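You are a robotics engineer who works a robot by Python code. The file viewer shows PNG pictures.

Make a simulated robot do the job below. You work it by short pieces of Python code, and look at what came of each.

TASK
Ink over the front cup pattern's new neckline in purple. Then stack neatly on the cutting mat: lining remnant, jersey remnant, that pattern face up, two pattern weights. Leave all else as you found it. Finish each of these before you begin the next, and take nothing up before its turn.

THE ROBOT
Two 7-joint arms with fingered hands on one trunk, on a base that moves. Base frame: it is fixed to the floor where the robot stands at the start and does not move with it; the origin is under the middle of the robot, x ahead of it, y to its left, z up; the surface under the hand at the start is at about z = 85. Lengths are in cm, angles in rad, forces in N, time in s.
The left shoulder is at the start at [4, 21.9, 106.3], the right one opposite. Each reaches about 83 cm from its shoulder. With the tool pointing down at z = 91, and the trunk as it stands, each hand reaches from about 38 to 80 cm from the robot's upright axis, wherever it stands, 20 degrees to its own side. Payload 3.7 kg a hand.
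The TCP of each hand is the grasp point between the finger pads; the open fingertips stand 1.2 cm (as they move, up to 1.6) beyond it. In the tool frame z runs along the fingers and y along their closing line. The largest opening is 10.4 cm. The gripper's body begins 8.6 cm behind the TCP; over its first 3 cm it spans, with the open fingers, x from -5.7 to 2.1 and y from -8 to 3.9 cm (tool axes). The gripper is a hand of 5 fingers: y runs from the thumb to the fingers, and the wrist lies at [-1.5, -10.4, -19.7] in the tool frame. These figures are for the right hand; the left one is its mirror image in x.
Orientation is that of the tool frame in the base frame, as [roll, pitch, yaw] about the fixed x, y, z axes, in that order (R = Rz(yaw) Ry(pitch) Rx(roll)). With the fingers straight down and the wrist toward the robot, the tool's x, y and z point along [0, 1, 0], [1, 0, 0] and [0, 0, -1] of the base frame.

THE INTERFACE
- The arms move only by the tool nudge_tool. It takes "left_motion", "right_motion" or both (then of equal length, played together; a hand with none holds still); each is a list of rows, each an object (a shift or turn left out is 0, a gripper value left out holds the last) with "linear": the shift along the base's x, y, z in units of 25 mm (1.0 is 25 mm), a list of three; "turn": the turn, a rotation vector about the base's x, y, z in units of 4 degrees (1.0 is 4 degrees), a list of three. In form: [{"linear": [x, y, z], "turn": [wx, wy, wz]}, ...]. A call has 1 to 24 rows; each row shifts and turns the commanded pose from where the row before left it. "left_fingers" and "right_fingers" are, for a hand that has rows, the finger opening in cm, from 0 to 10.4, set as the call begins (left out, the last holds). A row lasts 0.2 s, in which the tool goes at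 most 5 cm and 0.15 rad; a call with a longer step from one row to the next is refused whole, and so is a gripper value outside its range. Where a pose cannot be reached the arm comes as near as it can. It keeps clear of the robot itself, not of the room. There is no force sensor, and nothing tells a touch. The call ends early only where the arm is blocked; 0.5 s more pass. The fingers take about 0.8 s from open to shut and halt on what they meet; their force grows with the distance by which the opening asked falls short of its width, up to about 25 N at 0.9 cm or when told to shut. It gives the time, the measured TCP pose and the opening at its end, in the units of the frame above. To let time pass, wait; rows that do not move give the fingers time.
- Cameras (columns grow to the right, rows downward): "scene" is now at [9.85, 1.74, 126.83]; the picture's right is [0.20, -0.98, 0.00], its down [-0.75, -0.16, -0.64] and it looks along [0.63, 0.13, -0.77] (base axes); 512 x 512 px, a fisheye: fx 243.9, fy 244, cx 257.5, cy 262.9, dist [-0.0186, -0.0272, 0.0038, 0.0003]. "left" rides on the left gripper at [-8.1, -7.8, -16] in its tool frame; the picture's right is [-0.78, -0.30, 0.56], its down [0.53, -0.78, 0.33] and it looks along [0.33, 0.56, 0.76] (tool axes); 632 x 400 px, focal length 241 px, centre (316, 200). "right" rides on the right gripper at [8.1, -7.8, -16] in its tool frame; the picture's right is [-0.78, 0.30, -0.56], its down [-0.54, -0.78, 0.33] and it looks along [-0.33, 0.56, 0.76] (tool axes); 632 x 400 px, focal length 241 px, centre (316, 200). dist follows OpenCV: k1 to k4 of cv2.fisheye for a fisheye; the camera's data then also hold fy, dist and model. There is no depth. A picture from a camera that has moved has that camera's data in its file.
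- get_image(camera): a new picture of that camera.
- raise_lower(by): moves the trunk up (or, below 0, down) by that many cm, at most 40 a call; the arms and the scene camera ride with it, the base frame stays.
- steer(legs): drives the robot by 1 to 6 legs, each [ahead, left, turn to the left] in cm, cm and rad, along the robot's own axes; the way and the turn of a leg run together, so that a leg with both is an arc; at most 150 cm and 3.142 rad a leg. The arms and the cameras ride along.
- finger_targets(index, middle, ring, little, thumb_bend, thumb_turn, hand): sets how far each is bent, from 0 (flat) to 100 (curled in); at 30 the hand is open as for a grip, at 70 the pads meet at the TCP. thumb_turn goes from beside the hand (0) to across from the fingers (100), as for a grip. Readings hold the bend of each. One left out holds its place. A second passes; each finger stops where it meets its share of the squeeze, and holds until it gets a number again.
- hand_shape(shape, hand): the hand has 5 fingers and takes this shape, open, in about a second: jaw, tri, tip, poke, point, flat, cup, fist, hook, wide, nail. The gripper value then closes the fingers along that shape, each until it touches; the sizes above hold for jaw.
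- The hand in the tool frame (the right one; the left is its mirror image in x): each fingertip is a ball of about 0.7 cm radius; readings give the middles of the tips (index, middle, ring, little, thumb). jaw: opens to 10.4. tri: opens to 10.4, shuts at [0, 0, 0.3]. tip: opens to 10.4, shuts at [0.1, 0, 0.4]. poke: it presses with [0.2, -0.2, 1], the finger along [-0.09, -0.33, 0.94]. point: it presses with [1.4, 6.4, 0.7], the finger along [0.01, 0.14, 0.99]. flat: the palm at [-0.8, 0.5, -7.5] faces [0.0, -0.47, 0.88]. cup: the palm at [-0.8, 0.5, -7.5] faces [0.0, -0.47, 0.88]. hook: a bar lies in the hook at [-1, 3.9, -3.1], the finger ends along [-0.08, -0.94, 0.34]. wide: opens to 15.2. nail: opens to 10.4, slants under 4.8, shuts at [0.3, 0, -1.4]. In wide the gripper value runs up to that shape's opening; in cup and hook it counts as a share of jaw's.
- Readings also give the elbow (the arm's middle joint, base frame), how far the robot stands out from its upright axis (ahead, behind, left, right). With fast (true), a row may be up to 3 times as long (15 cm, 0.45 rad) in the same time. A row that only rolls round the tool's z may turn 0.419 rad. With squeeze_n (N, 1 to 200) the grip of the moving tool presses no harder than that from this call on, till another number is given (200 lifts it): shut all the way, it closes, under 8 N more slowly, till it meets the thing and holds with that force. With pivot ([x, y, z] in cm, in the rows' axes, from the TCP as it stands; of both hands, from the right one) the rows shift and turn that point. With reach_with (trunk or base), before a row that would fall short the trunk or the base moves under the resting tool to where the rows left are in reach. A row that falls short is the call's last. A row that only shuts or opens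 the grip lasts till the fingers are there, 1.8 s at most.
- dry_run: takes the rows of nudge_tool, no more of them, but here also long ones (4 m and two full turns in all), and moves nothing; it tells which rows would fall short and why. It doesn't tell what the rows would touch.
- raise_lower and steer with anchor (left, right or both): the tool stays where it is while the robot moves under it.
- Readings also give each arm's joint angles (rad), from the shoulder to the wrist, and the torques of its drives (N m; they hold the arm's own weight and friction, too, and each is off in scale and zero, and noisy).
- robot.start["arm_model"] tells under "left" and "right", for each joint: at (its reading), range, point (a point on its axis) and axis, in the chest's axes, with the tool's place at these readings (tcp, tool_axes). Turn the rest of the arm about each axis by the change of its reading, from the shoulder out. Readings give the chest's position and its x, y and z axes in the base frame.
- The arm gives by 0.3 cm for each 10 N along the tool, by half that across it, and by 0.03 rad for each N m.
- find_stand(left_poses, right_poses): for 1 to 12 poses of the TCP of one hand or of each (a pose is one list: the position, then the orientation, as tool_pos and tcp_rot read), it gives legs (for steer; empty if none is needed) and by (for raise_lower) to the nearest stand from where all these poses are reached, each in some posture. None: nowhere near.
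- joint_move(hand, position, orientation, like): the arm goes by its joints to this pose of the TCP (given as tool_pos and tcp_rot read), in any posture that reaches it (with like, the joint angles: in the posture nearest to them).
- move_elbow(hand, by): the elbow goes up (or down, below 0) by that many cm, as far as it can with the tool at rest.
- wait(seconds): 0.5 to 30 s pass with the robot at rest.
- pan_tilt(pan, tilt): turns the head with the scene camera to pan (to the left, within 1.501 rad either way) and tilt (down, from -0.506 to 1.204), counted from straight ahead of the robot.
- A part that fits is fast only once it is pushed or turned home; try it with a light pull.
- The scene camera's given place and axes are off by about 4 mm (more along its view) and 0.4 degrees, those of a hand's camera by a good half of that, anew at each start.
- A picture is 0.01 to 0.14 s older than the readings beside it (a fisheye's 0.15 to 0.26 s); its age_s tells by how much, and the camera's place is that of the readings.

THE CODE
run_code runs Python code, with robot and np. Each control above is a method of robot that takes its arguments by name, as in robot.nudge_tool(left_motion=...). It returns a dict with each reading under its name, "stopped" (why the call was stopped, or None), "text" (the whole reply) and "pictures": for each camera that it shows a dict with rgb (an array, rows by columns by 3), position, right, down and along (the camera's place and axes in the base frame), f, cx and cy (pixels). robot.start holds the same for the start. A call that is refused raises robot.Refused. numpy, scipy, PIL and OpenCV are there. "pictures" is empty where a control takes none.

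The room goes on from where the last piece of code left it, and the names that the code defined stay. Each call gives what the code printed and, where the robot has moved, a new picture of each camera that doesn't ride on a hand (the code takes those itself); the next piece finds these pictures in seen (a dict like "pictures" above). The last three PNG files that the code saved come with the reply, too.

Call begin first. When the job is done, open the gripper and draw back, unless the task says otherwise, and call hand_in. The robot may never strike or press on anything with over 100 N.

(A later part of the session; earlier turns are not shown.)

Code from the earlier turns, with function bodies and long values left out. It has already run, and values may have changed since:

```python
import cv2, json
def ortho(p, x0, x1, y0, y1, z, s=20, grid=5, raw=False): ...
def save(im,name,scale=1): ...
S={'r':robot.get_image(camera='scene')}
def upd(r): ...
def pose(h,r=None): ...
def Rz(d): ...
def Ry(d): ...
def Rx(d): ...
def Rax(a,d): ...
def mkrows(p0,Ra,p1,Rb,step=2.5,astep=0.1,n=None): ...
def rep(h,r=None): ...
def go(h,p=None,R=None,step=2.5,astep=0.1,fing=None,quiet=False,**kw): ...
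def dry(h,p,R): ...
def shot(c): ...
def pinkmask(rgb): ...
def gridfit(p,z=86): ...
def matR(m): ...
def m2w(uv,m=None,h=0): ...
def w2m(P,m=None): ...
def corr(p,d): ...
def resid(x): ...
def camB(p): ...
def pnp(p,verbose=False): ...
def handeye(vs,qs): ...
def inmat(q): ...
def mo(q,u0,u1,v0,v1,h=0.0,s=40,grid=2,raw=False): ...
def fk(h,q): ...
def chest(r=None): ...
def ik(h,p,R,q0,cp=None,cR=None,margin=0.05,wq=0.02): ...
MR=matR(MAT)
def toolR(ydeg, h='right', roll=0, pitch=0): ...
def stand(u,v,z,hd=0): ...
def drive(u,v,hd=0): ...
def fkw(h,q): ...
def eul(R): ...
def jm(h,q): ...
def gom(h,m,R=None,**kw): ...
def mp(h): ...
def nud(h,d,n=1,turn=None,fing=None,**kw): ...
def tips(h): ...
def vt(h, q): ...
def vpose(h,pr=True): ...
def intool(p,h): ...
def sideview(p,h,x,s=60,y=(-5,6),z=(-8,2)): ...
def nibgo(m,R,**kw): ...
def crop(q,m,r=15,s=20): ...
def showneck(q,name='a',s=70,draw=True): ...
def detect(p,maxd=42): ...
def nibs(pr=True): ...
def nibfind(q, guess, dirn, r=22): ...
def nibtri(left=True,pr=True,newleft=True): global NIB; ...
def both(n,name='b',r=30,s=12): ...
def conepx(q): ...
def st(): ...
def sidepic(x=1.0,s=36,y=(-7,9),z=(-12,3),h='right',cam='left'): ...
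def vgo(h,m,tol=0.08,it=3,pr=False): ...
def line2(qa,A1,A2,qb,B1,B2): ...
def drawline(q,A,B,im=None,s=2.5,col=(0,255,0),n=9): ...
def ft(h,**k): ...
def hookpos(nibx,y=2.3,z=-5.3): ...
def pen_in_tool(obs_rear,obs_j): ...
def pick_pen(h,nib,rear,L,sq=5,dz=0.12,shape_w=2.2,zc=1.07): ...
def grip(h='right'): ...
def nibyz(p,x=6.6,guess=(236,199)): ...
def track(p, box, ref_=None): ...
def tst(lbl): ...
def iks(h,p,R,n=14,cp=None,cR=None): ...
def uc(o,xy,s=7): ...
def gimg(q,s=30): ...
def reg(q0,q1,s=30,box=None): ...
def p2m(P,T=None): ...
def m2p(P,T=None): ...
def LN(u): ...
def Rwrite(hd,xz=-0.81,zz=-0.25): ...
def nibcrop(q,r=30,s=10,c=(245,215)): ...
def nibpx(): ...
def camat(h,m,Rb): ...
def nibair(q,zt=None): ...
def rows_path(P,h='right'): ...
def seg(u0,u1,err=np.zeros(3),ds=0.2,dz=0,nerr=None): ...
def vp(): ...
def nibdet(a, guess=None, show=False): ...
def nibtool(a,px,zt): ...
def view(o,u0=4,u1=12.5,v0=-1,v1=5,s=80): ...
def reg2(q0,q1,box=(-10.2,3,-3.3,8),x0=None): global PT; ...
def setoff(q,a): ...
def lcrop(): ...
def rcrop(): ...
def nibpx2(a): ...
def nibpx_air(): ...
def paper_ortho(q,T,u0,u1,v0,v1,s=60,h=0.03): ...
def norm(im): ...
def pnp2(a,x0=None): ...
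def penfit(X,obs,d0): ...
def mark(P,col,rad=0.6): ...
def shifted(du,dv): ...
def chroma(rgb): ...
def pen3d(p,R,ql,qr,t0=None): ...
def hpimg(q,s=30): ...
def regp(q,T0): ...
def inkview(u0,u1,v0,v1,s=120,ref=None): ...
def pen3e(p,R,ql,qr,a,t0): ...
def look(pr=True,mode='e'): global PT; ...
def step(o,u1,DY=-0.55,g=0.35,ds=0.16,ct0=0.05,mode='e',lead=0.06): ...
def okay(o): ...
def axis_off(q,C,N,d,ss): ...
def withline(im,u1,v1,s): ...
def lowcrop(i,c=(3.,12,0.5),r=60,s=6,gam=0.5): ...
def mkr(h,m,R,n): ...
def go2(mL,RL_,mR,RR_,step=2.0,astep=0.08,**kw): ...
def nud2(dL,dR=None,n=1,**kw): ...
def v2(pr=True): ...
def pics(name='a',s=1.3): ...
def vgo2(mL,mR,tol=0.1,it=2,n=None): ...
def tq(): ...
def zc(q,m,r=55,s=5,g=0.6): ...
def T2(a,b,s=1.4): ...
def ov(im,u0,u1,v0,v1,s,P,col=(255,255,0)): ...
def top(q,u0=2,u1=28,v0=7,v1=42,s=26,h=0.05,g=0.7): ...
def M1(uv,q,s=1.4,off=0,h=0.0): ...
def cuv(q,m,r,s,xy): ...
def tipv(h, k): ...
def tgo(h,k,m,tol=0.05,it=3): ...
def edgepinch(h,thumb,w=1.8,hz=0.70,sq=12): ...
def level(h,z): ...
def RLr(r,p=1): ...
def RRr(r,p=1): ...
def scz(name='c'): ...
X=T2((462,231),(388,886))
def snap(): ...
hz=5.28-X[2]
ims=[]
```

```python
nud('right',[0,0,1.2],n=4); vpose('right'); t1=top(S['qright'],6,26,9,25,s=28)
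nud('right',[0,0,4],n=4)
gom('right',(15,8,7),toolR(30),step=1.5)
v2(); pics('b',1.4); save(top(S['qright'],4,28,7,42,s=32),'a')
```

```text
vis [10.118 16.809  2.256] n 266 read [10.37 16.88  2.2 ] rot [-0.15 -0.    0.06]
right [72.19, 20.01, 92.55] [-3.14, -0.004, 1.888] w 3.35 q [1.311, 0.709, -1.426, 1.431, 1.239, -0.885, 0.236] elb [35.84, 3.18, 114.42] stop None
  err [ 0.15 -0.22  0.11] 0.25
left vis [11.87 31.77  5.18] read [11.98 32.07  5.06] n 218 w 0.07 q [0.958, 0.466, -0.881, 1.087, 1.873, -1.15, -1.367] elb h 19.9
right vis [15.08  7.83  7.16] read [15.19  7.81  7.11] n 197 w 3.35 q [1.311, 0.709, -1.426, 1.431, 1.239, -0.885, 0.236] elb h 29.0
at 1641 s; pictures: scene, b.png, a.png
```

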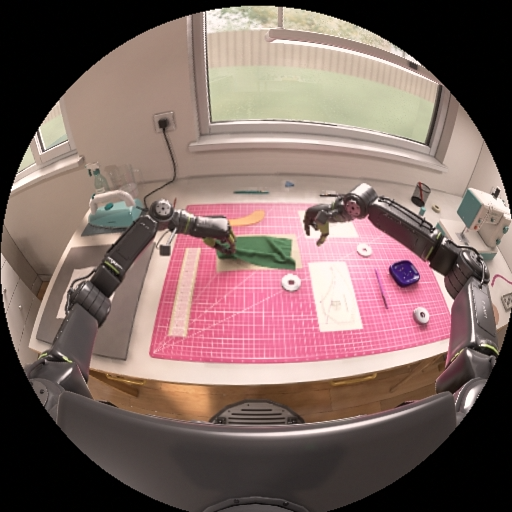

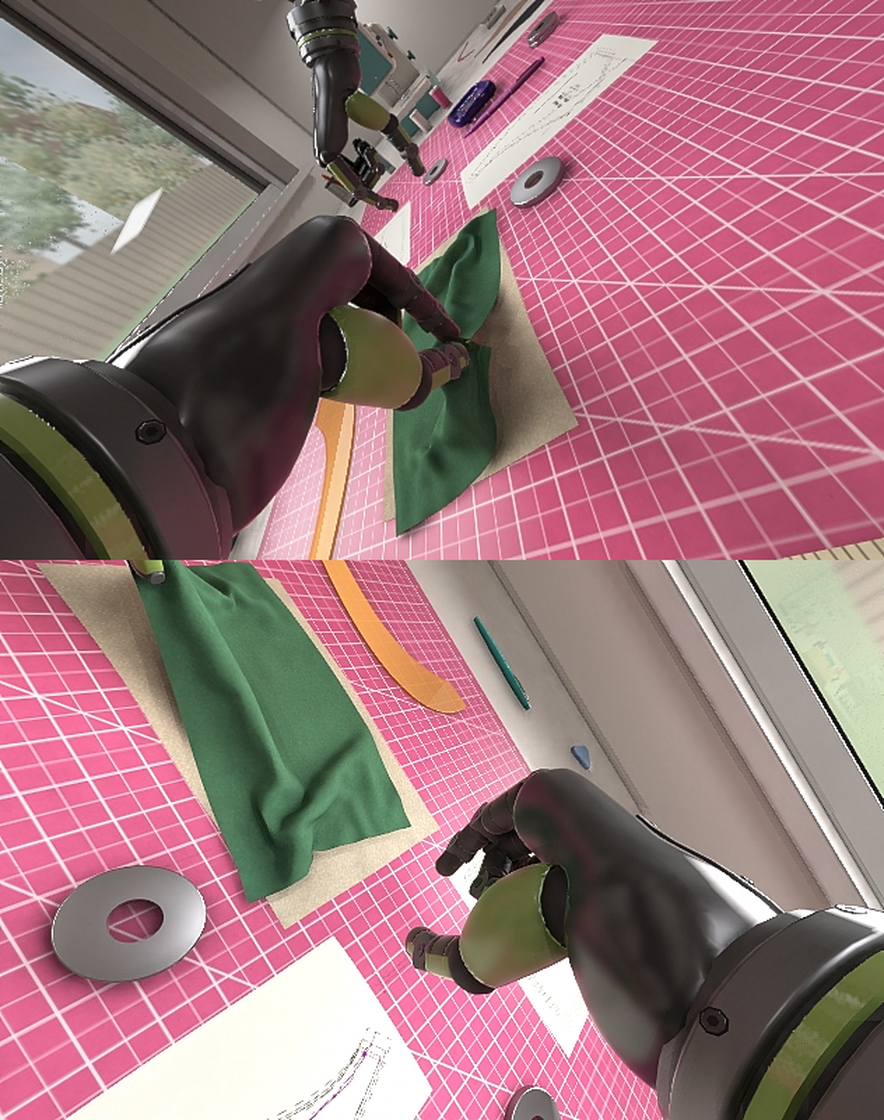

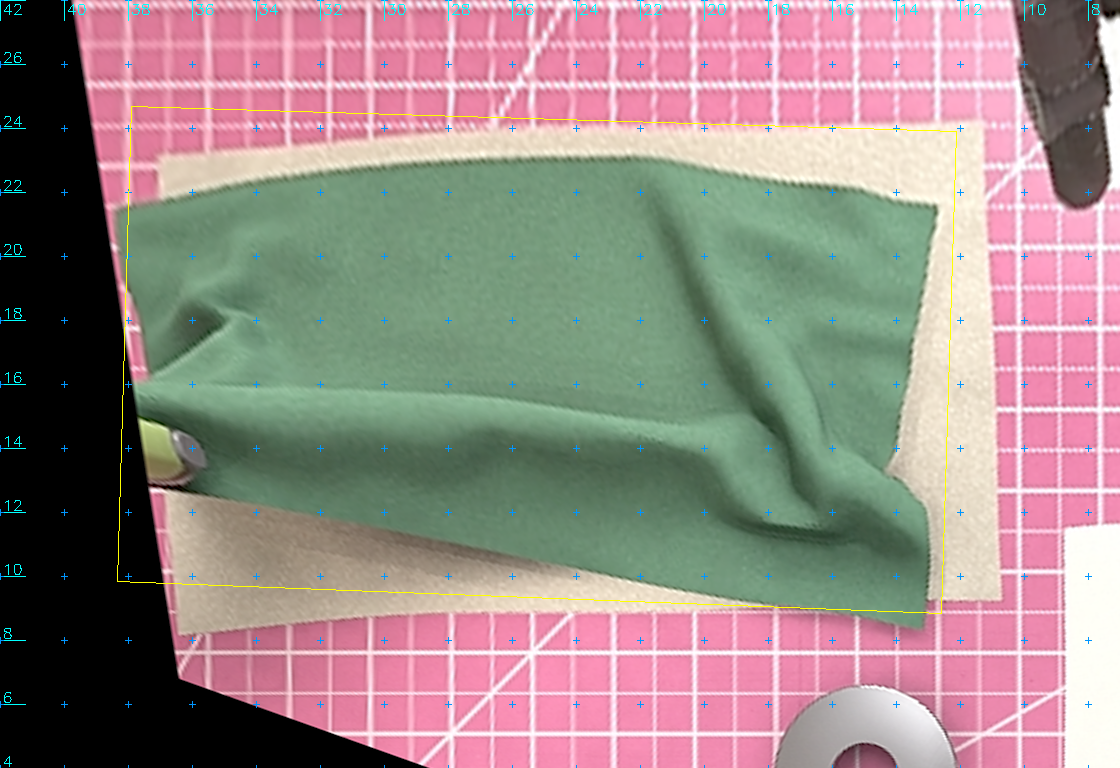

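```python
LIN=np.array([[23.1,37.05],[24.2,11.3],[9.25,10.75],[8.2,36.4]])
gom('right',(13,12,9),toolR(40),step=1.5,quiet=True)
gom('left',(11.0,32.0,5.6),RLr(8,-24),step=0.3,astep=0.05)
def snapL():
    vpose('left',False); vpose('right',False)
    sc=shot('scene'); a=(255*(sc['rgb'][235:275,200:250]/255.)**0.6).astype(np.uint8)
    return np.vstack([zc(S['qleft'],(11.5,32.5,2),r=50,s=4,g=0.5),cv2.resize(a,(400,320),interpolation=cv2.INTER_CUBIC)])
ims=[snapL()]
gom('left',(10.6,31.9,4.0),RLr(8,-24),step=0.3,quiet=True); ims.append(snapL())
gom('left',(10.4,30.2,3.0),RLr(8,-24),step=0.3,quiet=True); ims.append(snapL())
save(np.hstack(ims),'a',1.3)
```

```text
left [72.95, 44.61, 91.14] [-2.711, -0.121, -0.261] w 0.08 q [1.279, 0.3, -1.295, 1.197, 1.306, -1.398, -0.787] elb [56.03, 70.64, 112.38] stop None
  err [-0.1   0.07  0.1 ] 0.62
at 1656 s; pictures: scene, a.png
```

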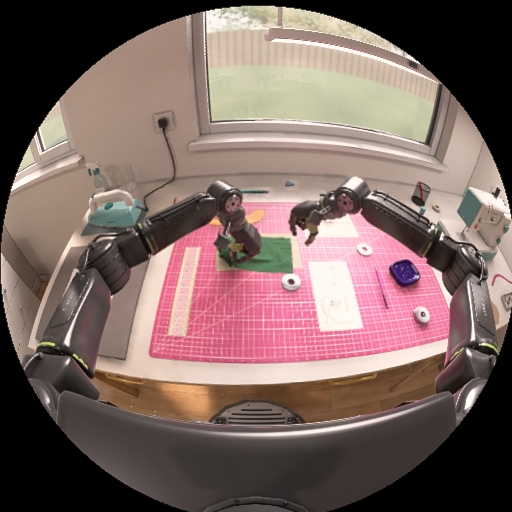

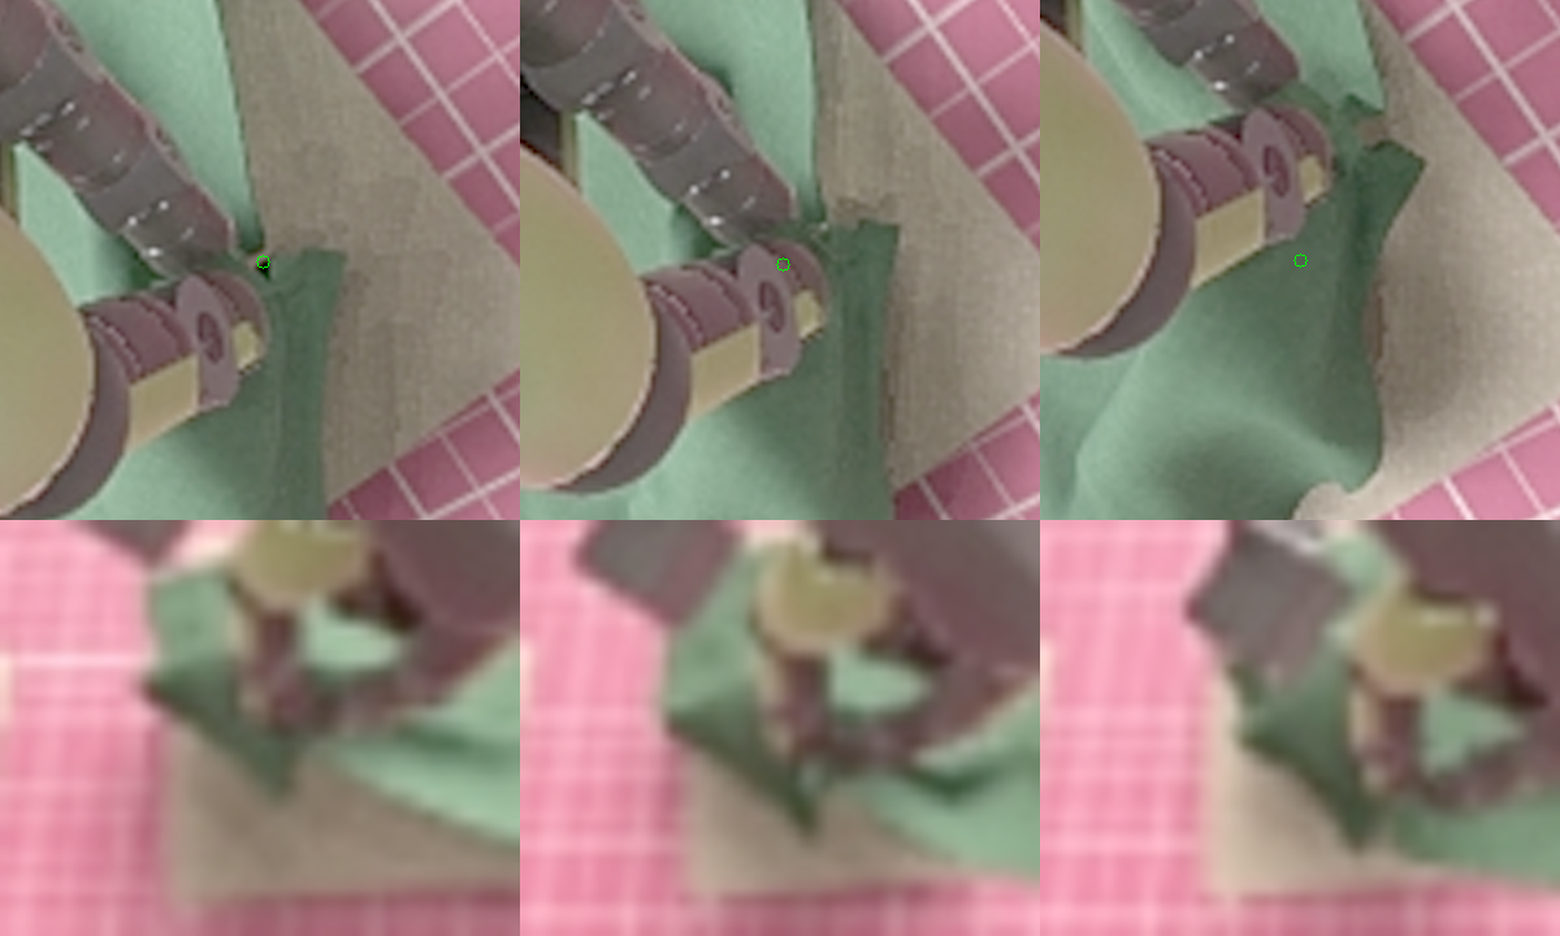

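```python
ims=[]
gom('left',(10.9,29.0,2.3),RLr(8,-24),step=0.25,quiet=True); ims.append(snapL())
gom('left',(10.8,28.6,1.6),RLr(4,-14),step=0.25,astep=0.04,quiet=True); ims.append(snapL())
save(np.hstack(ims),'a',1.3); v2(); save(np.vstack([top(S['qleft']),top(S['qright'])]),'b')
```

```text
left vis [10.58 28.29  1.42] read [10.73 28.51  1.57] n 259 w 0.08 q [1.189, 0.258, -1.25, 1.08, 1.4, -1.258, -0.876] elb h 23.9
right vis [12.82 12.14  9.02] read [12.99 12.06  8.99] n 240 w 3.35 q [1.335, 0.679, -1.407, 1.51, 1.295, -0.927, 0.143] elb h 29.1
at 1660 s; pictures: scene, a.png, b.png
```

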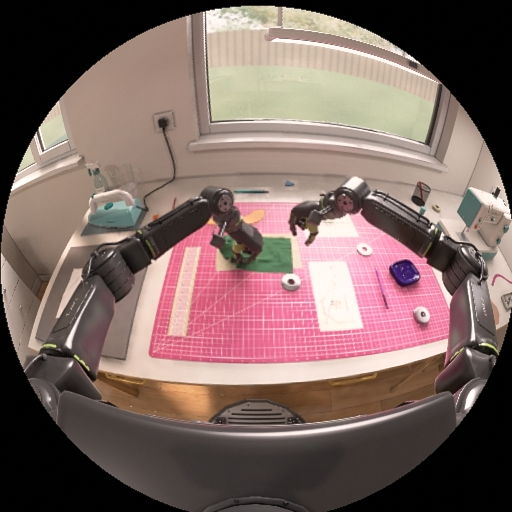

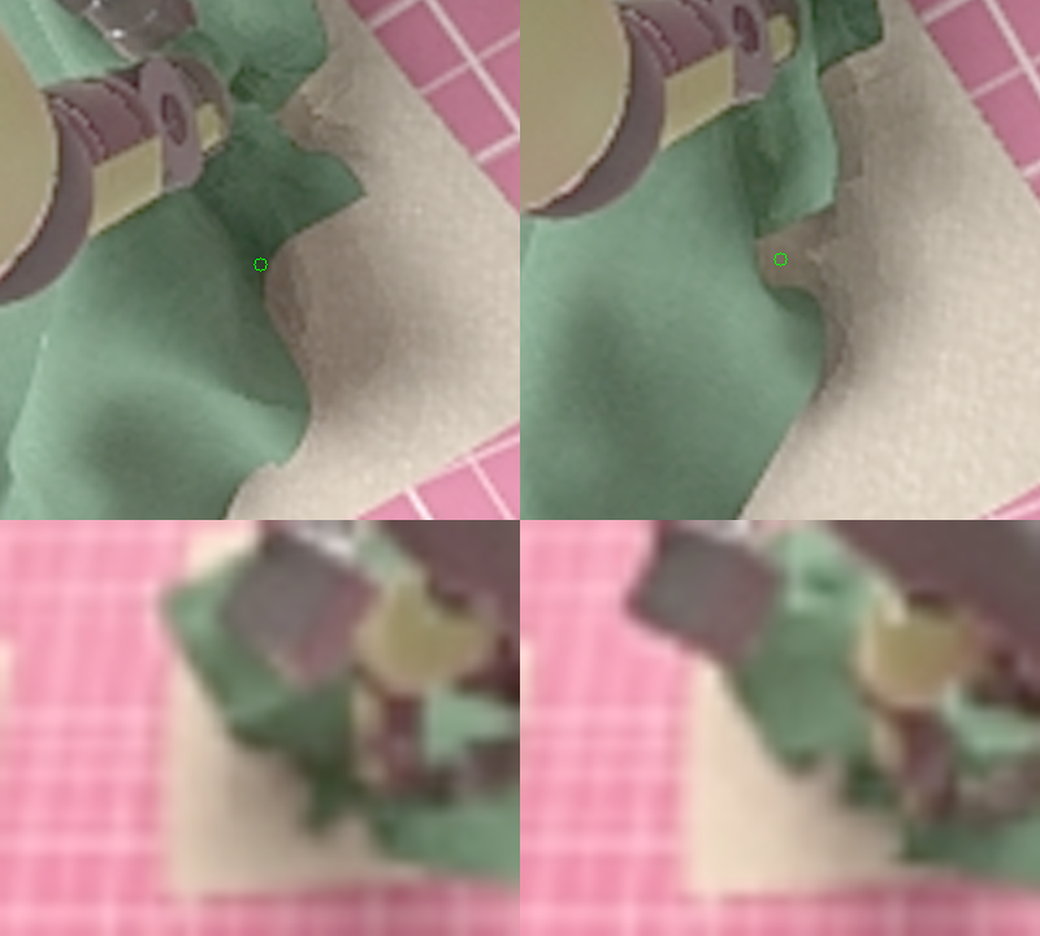

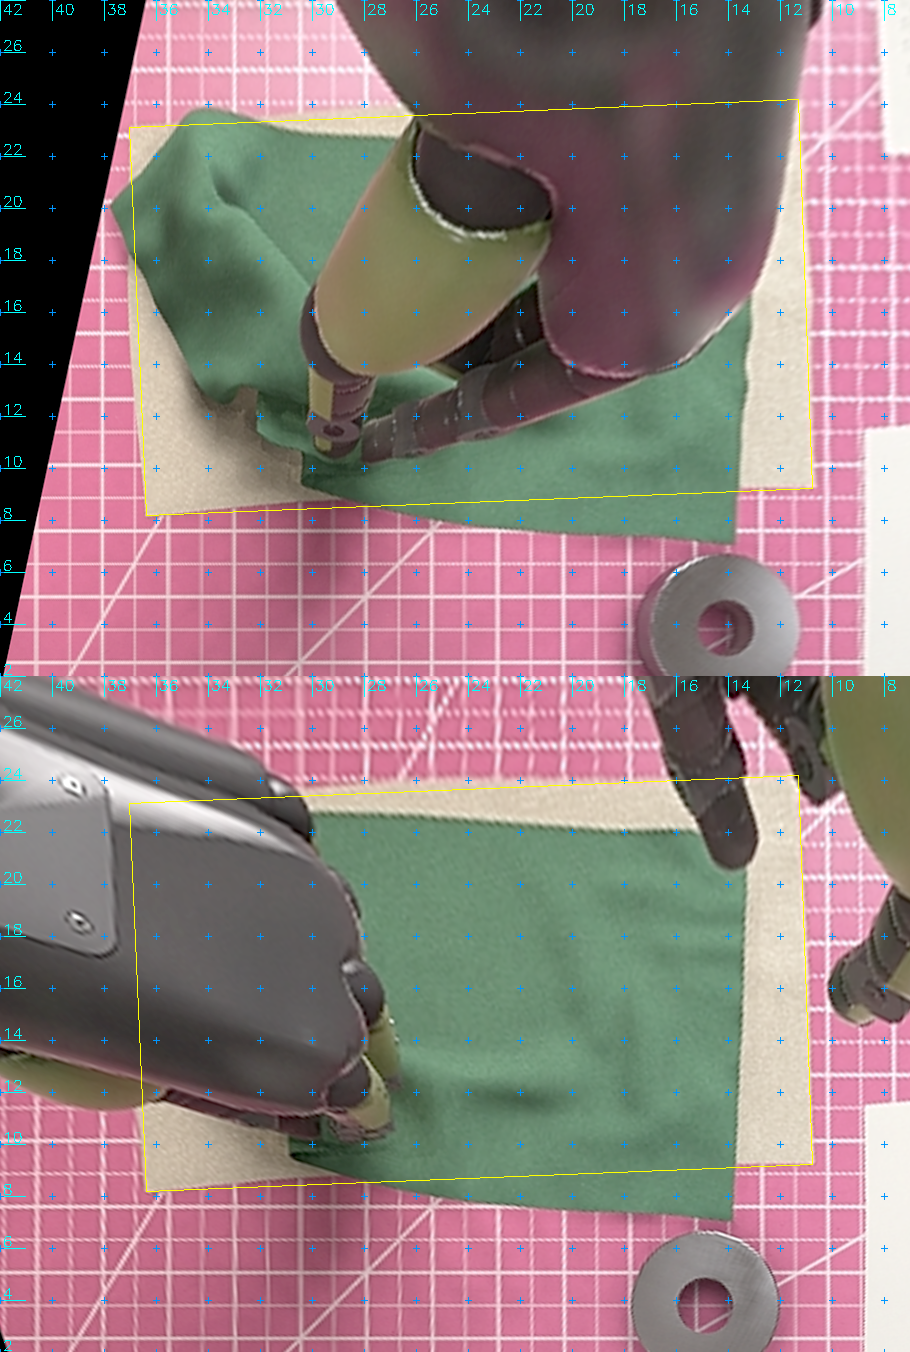

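```python
nud('left',[0,0,0.15],n=2,fing=1.5,squeeze_n=200); nud('left',[0,-0.3,0.6],n=2,fing=3.0); nud('left',[0,0,2.0],n=4)
vpose('left'); i1=zc(S['qleft'],(11.5,31,1),r=60,s=6,g=0.5)
nud('left',[0,0,3],n=4)
gom('left',(14,38,8),toolR(-35,'left'),step=1.5)
v2(); save(np.vstack([top(S['qleft']),top(S['qright'])]),'b'); save(np.hstack([i1,zc(S['qleft'],(11.5,31,1),r=60,s=6,g=0.5)]),'a')
```

```text
vis [10.665 27.963  4.232] n 305 read [10.87 28.07  4.27] rot [ 0.01 -0.09  0.06]
left [76.96, 49.72, 93.34] [3.14, 0.001, 0.76] w 2.89 q [1.126, 0.634, -1.121, 1.504, 1.087, -1.07, 0.187] elb [53.01, 81.73, 109.88] stop None
  err [-0.25 -0.08 -0.1 ] 0.38
left vis [13.76 37.83  7.86] read [13.77 37.87  7.9 ] n 196 w 2.89 q [1.126, 0.634, -1.121, 1.504, 1.087, -1.07, 0.187] elb h 24.4
right vis [12.82 12.21  9.03] read [12.99 12.16  9.08] n 260 w 3.35 q [1.333, 0.679, -1.408, 1.508, 1.295, -0.925, 0.141] elb h 29.1
at 1668 s; pictures: scene, b.png, a.png
```

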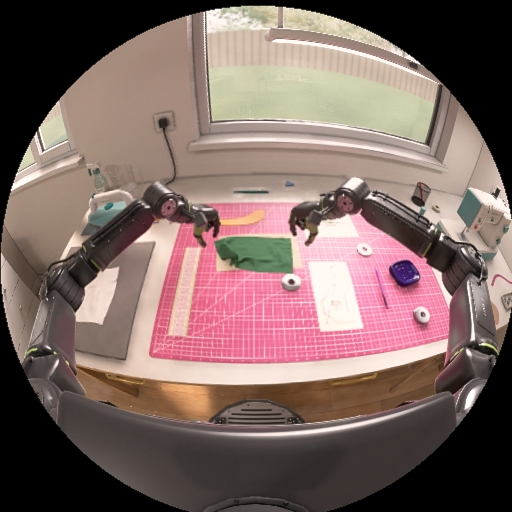

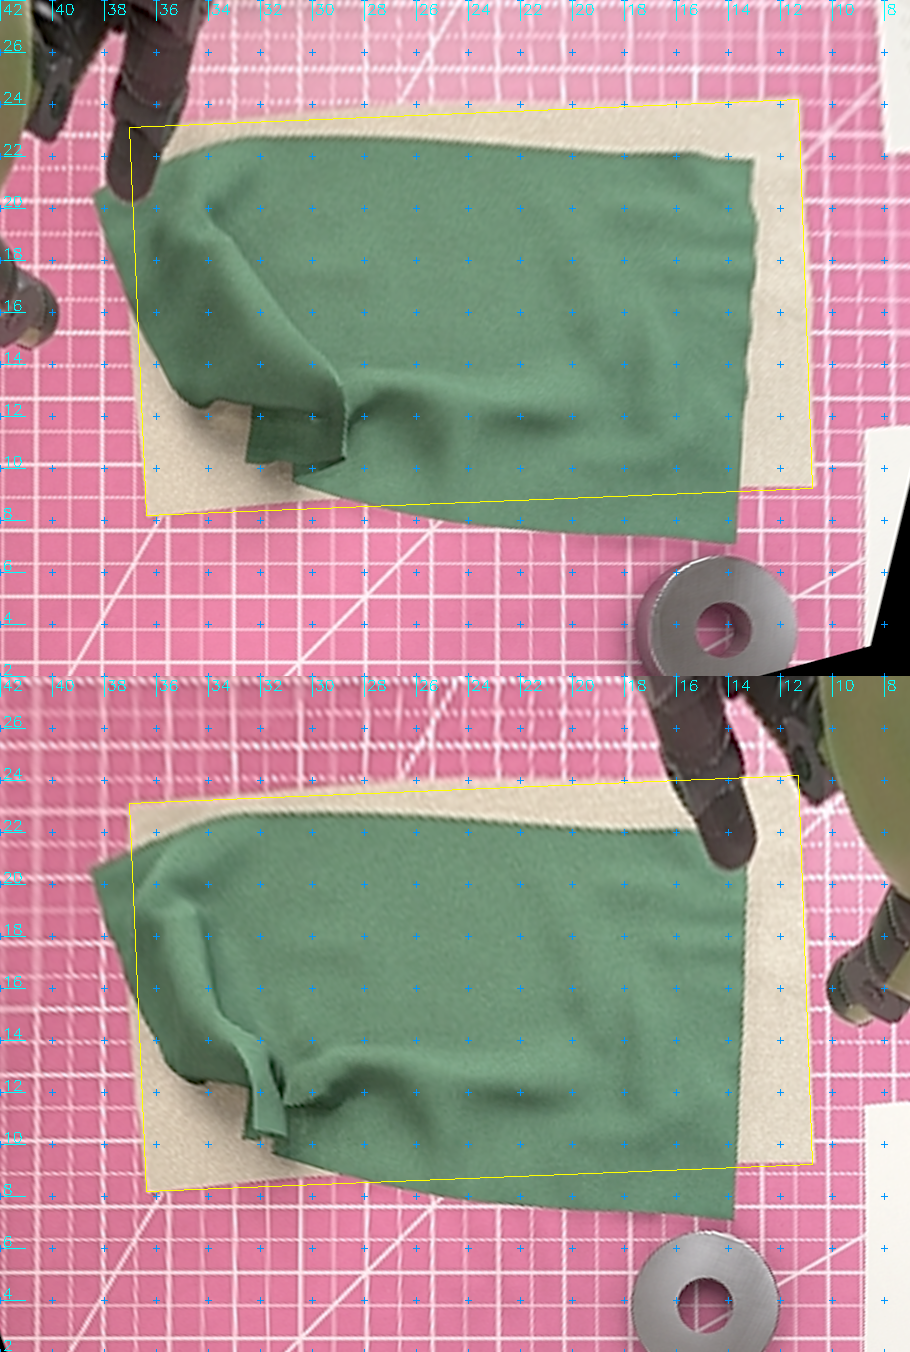

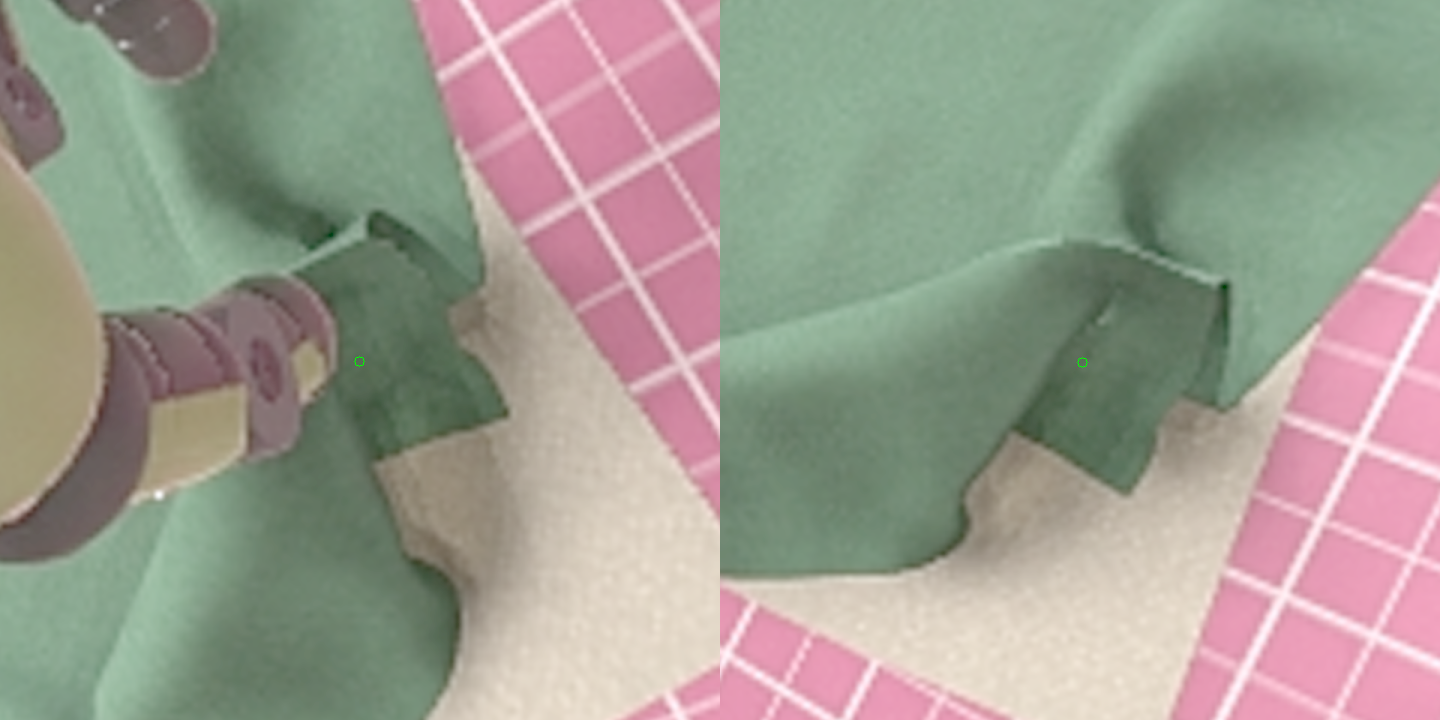

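```python
upd(robot.hand_shape(shape='poke',hand='left')); print(S['r']['left_fingertips'])
RLh=toolR(-35,'left')
gom('left',(9.6,35.3,4.0),RLh,step=1.2)
tgo('left',0,(9.4,35.4,1.5),tol=0.1,it=2)
nud('left',[0,0,-1.05],n=7); vpose('left',False); print('hold',tipv('left',0).round(2))
RRd=toolR(30,pitch=-5)
gom('right',(19,13,4),RRd,step=1.2,fing=2.5)
tgo('right',0,(21.0,14.0,1.6),tol=0.1,it=2); tgo('right',0,(21.0,14.0,0.80),tol=0.05,it=2)
nud('right',[0.5,-0.9,0],n=5)
v2(); print(tipv('right',0)); save(np.vstack([top(S['qleft']),top(S['qright'])]),'b')
```

```text
[[-0.23, 0.25, 0.4], [0.92, -0.25, -4.25], [2.5, -0.73, -5.02], [3.87, -0.96, -5.49], [-1.32, 0.14, -3.57]]
left [72.52, 48.24, 89.54] [3.14, 0.001, 0.757] w 0.0 q [1.025, 0.648, -1.154, 1.655, 0.944, -1.045, 0.339] elb [51.74, 82.24, 107.56] stop None
  err [0.17 0.18 0.1 ] 0.22
left tip 0 [ 9.47 35.42  1.5 ] others [[8.84, 35.43, 5.95]]
hold [ 9.31 35.53  0.68]
right [77.04, 24.24, 89.28] [-3.052, 0.0, 1.892] w 2.39 q [1.321, 0.428, -1.454, 1.073, 1.293, -0.918, 0.136] elb [41.46, 9.79, 113.76] stop None
  err [ 0.05 -0.06 -0.16] 0.26
right tip 0 [20.95 13.9   1.61] others [[17.55, 11.96, 1.99]]
right tip 0 [21.07 14.    0.81] others [[17.66, 12.06, 1.2]]
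left vis [ 9.4  35.62  0.94] read [ 9.42 35.79  1.01] n 166 w 0.0 q [0.969, 0.646, -1.166, 1.621, 0.908, -0.977, 0.325] elb h 20.7
right vis [19.91 12.21  1.32] read [19.98 12.2   1.35] n 108 w 2.32 q [1.278, 0.386, -1.435, 0.953, 1.312, -0.873, 0.038] elb h 26.8
[21.49591107 13.10711618  0.80245298]
at 1681 s; pictures: scene, b.png
```

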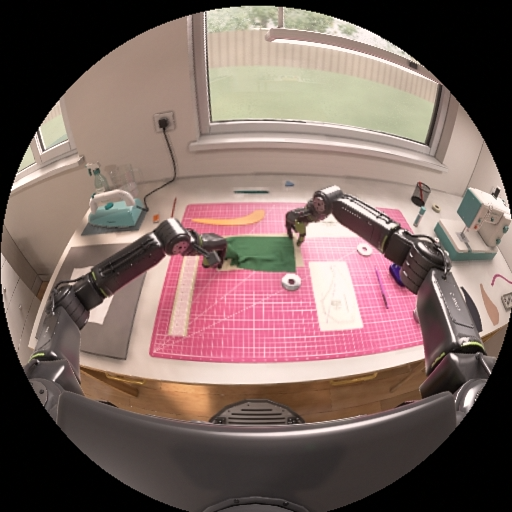

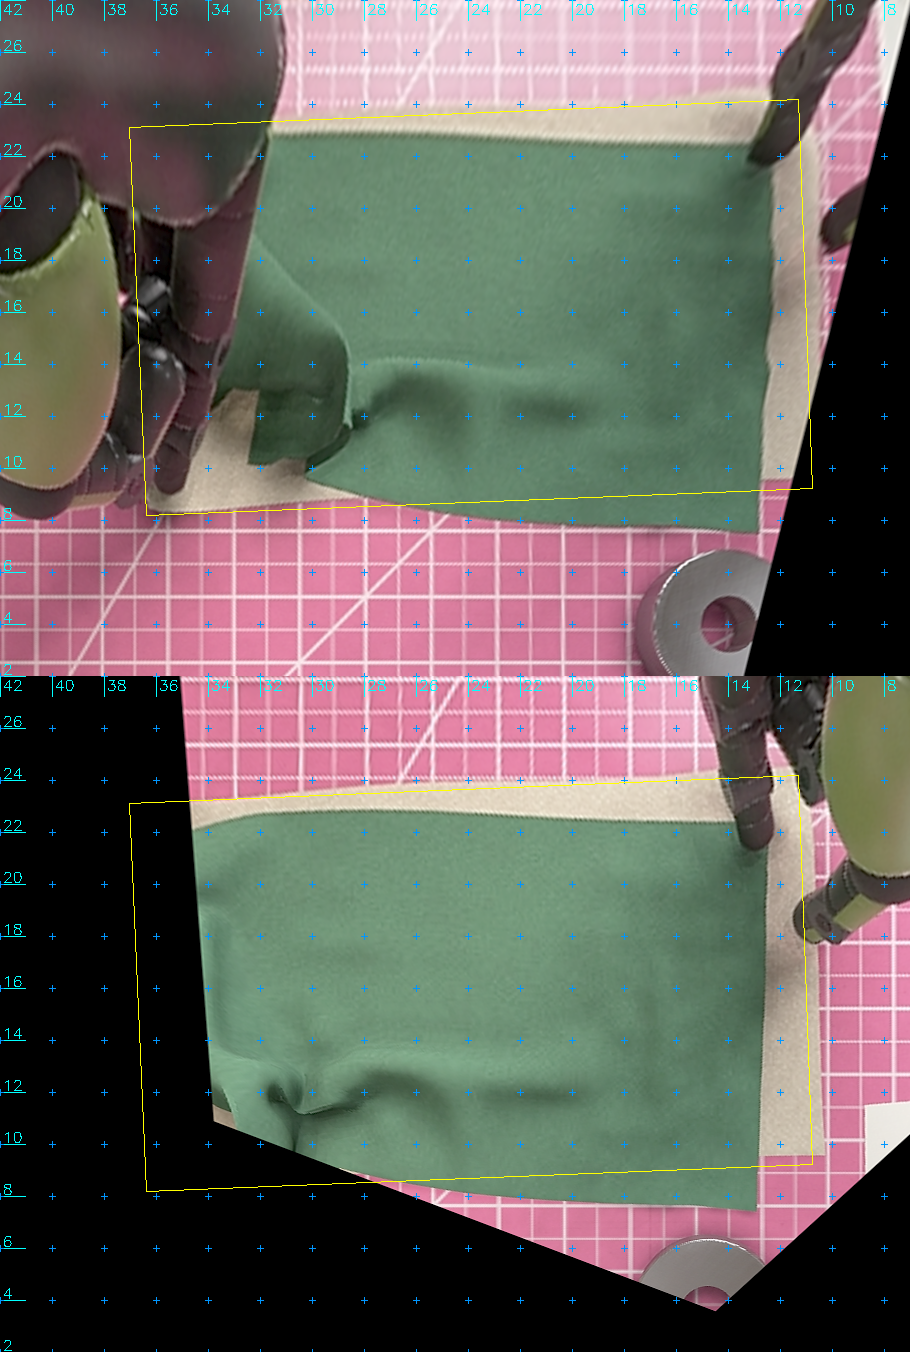

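```python
nud('right',[0.5,-1.0,0.02],n=6)
v2(); print(tipv('right',0)); t1=top(S['qright'])
nud('right',[0,0,1.5],n=4); v2(); save(np.vstack([t1,top(S['qright'])]),'b'); save(top(S['qleft']),'a')
```

```text
left vis [ 9.4  35.67  0.65] read [ 9.44 35.85  0.67] n 162 w 0.0 q [0.965, 0.646, -1.168, 1.621, 0.904, -0.977, 0.326] elb h 20.7
right vis [20.49 11.09  1.21] read [20.65 11.04  1.25] n 121 w 2.82 q [1.274, 0.387, -1.419, 0.918, 1.335, -0.874, -0.012] elb h 26.5
[22.1956723  12.03648651  0.72557686]
left vis [ 9.38 35.67  0.74] read [ 9.47 35.82  0.79] n 165 w 0.0 q [0.965, 0.646, -1.168, 1.621, 0.906, -0.979, 0.326] elb h 20.6
right vis [20.53 11.24  2.64] read [20.67 11.22  2.59] n 140 w 2.42 q [1.295, 0.394, -1.412, 0.939, 1.332, -0.901, 0.003] elb h 27.3
at 1685 s; pictures: scene, b.png, a.png
```

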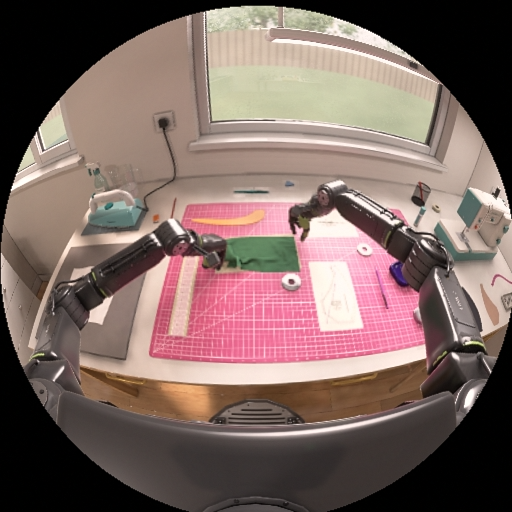

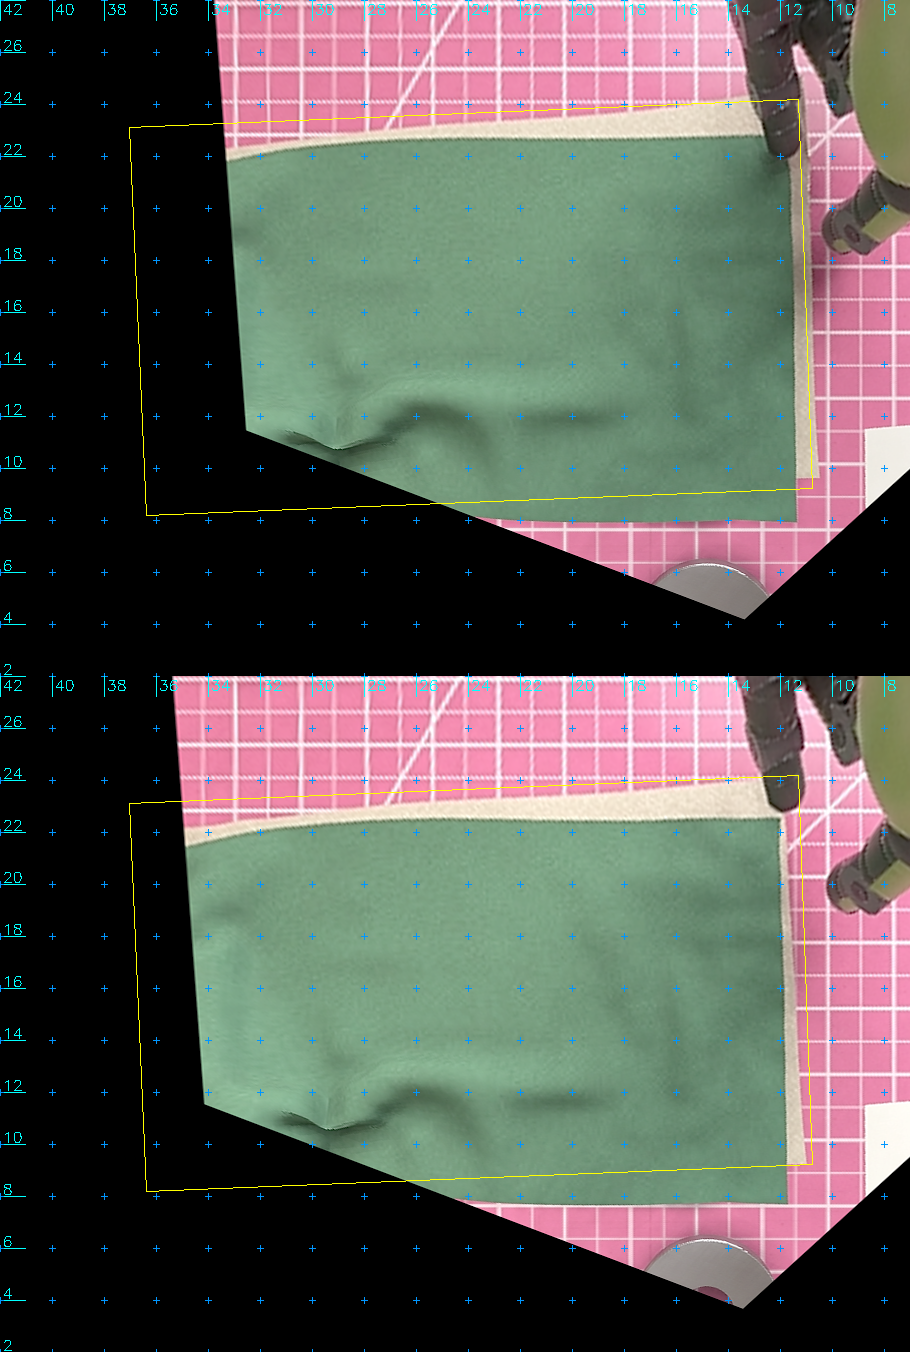

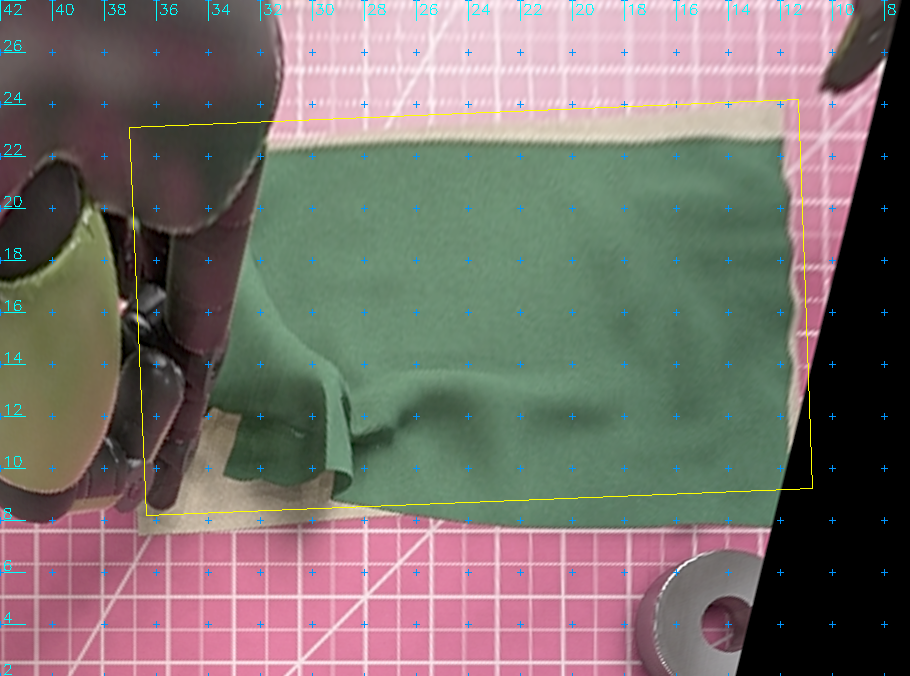

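```python
nud('left',[0,0,2.5],n=5); gom('left',(12,41,7),toolR(-35,'left'),step=1.5,quiet=True)
gom('right',(14,9,7),toolR(35),step=1.5,quiet=True)
v2(); save(np.vstack([top(S['qleft']),top(S['qright'])]),'b'); save(zc(S['qleft'],(11.5,32,1),r=70,s=6,g=0.5),'a')
```

```text
left vis [11.98 40.93  7.02] read [12.02 40.98  7.11] n 178 w 0.0 q [1.084, 0.735, -1.108, 1.581, 1.119, -1.049, 0.154] elb h 24.4
right vis [13.95  8.79  7.18] read [14.06  8.79  7.09] n 200 w 2.42 q [1.306, 0.716, -1.415, 1.463, 1.281, -0.887, 0.155] elb h 28.7
at 1689 s; pictures: scene, b.png, a.png
```

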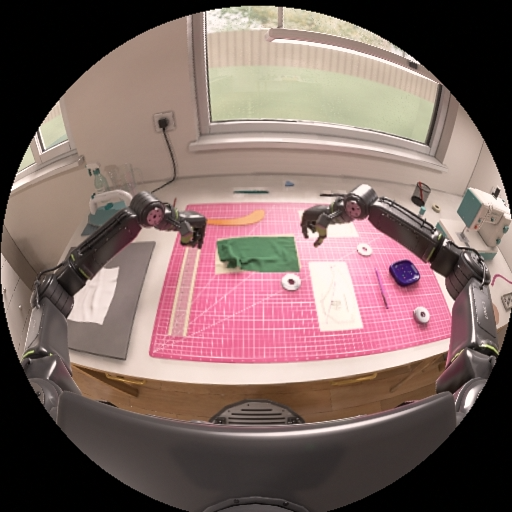

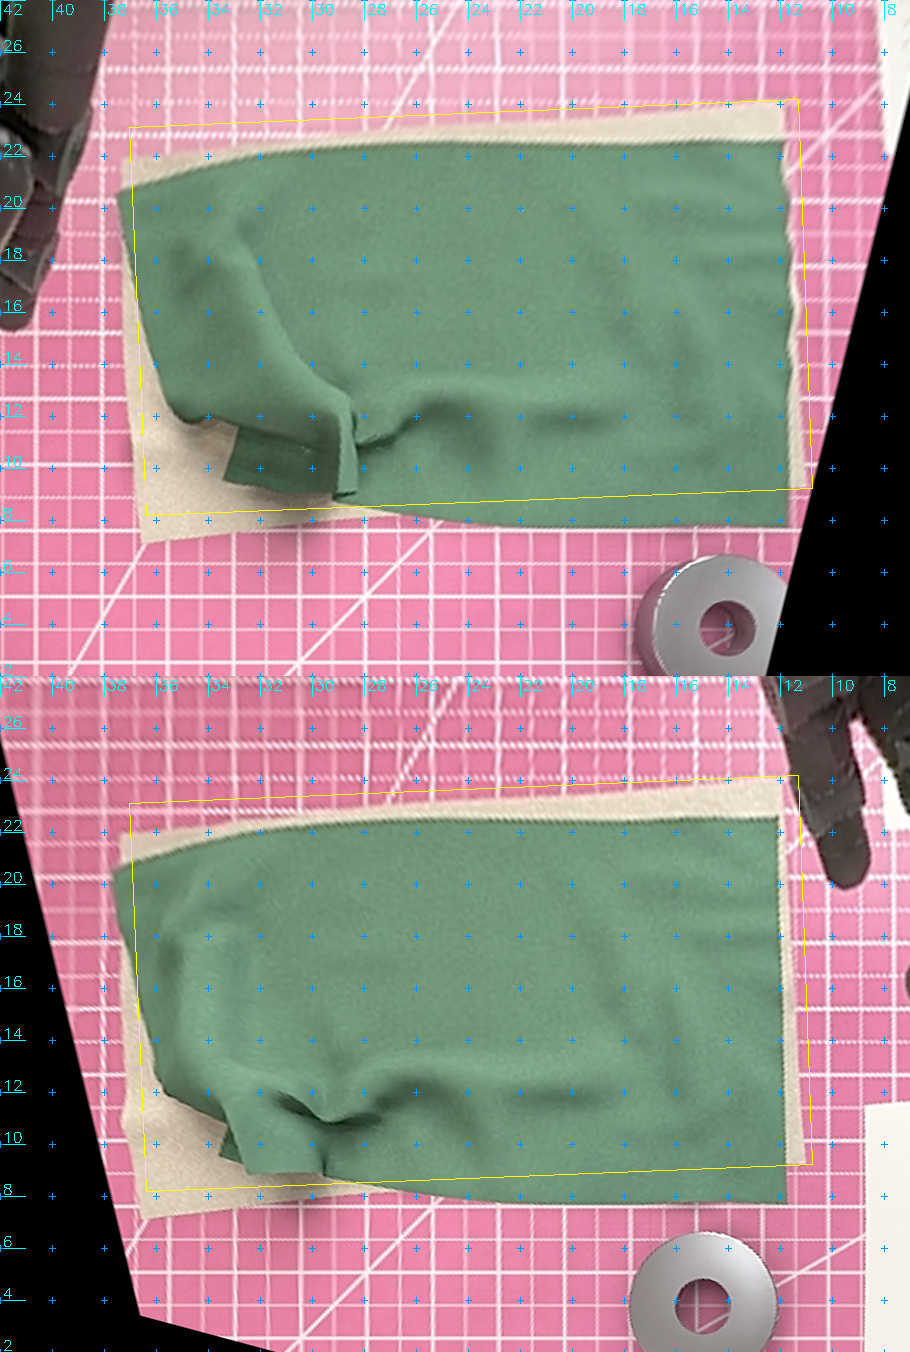

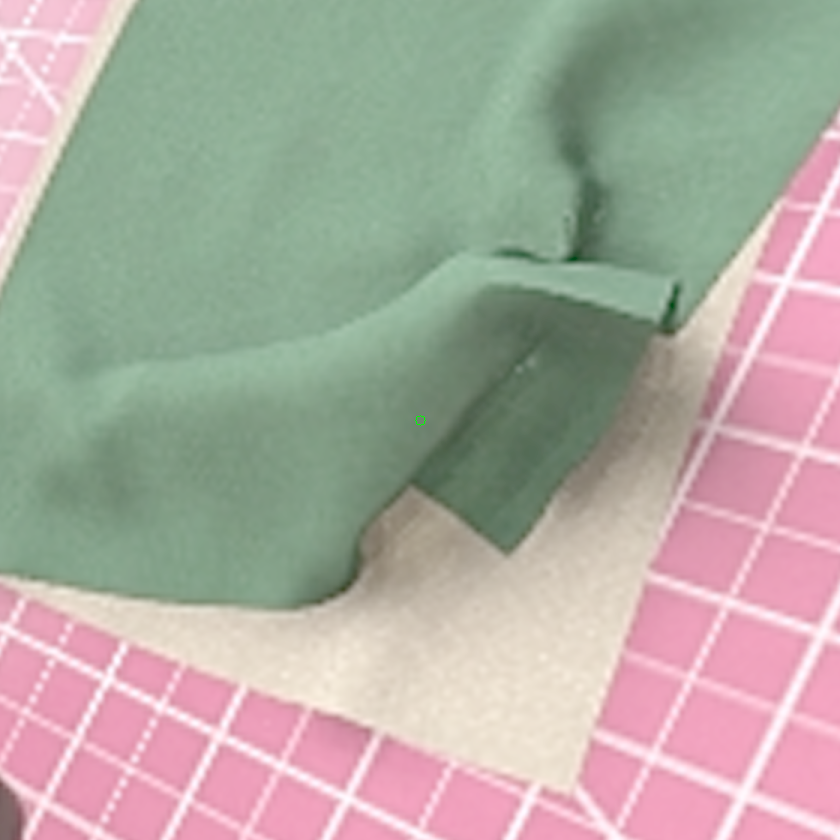

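```python
LIN=np.array([[21.95,37.35],[24.05,11.9],[9.25,11.0],[7.15,36.55]])
for h in ('left','right'): upd(robot.hand_shape(shape='point',hand=h)); print(h,S['r'][h+'_fingertips'])
def tipto(h,m,R,k=0,**kw):
    tcp=np.array(m,float)-(MR.T@R)@np.array(S['r'][h+'_fingertips'][k]); return gom(h,tcp,R,quiet=True,**kw)
RPr=toolR(45); RPl=toolR(-40,'left')
tipto('right',(15.5,21,4),RPr,step=1.5); tgo('right',0,(15.5,21,1.5),tol=0.1,it=2)
nud('right',[0,0,-0.9],n=6); vpose('right',False); print('hold',tipv('right',0).round(2),tips('right').round(1))
tipto('left',(9.9,33.0,5),RPl,step=1.2); tgo('left',0,(9.9,33.0,2.6),tol=0.1,it=2)
v2(); pics('b',1.4); save(zc(S['qleft'],(10,33,1),r=50,s=8,g=0.5),'a')
```

```text
left [[-1.25, 6.15, 0.11], [0.85, -0.76, -5.23], [2.56, -1.04, -5.82], [3.63, -1.05, -6.0], [-1.87, 3.34, -2.72]]
right [[1.39, 6.42, -0.07], [-1.02, -0.86, -5.23], [-2.46, -0.95, -5.99], [-3.68, -0.92, -6.2], [1.9, 3.3, -2.71]]
right tip 0 [15.64 20.99  1.56] others [[13.16, 19.0, 4.12]]
hold [15.78 20.92  0.64] [[15.9 20.9  0.7]
 [12.5 14.3  6.3]
 [13.4 12.9  6.8]
 [14.4 12.1  7.3]
 [13.3 18.9  3.3]]
left tip 0 [ 9.88 33.05  2.62] others [[7.51, 34.41, 5.64]]
left vis [ 6.27 37.86  2.92] read [ 6.35 37.95  2.93] n 239 w 0.0 q [0.96, 0.768, -1.143, 1.763, 1.005, -0.995, 0.234] elb h 22.0
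right vis [12.26 15.51  0.56] read [12.33 15.45  0.58] n 154 w 9.61 q [1.199, 0.574, -1.459, 1.386, 1.262, -0.77, 0.03] elb h 25.5
at 1702 s; pictures: scene, b.png, a.png
```

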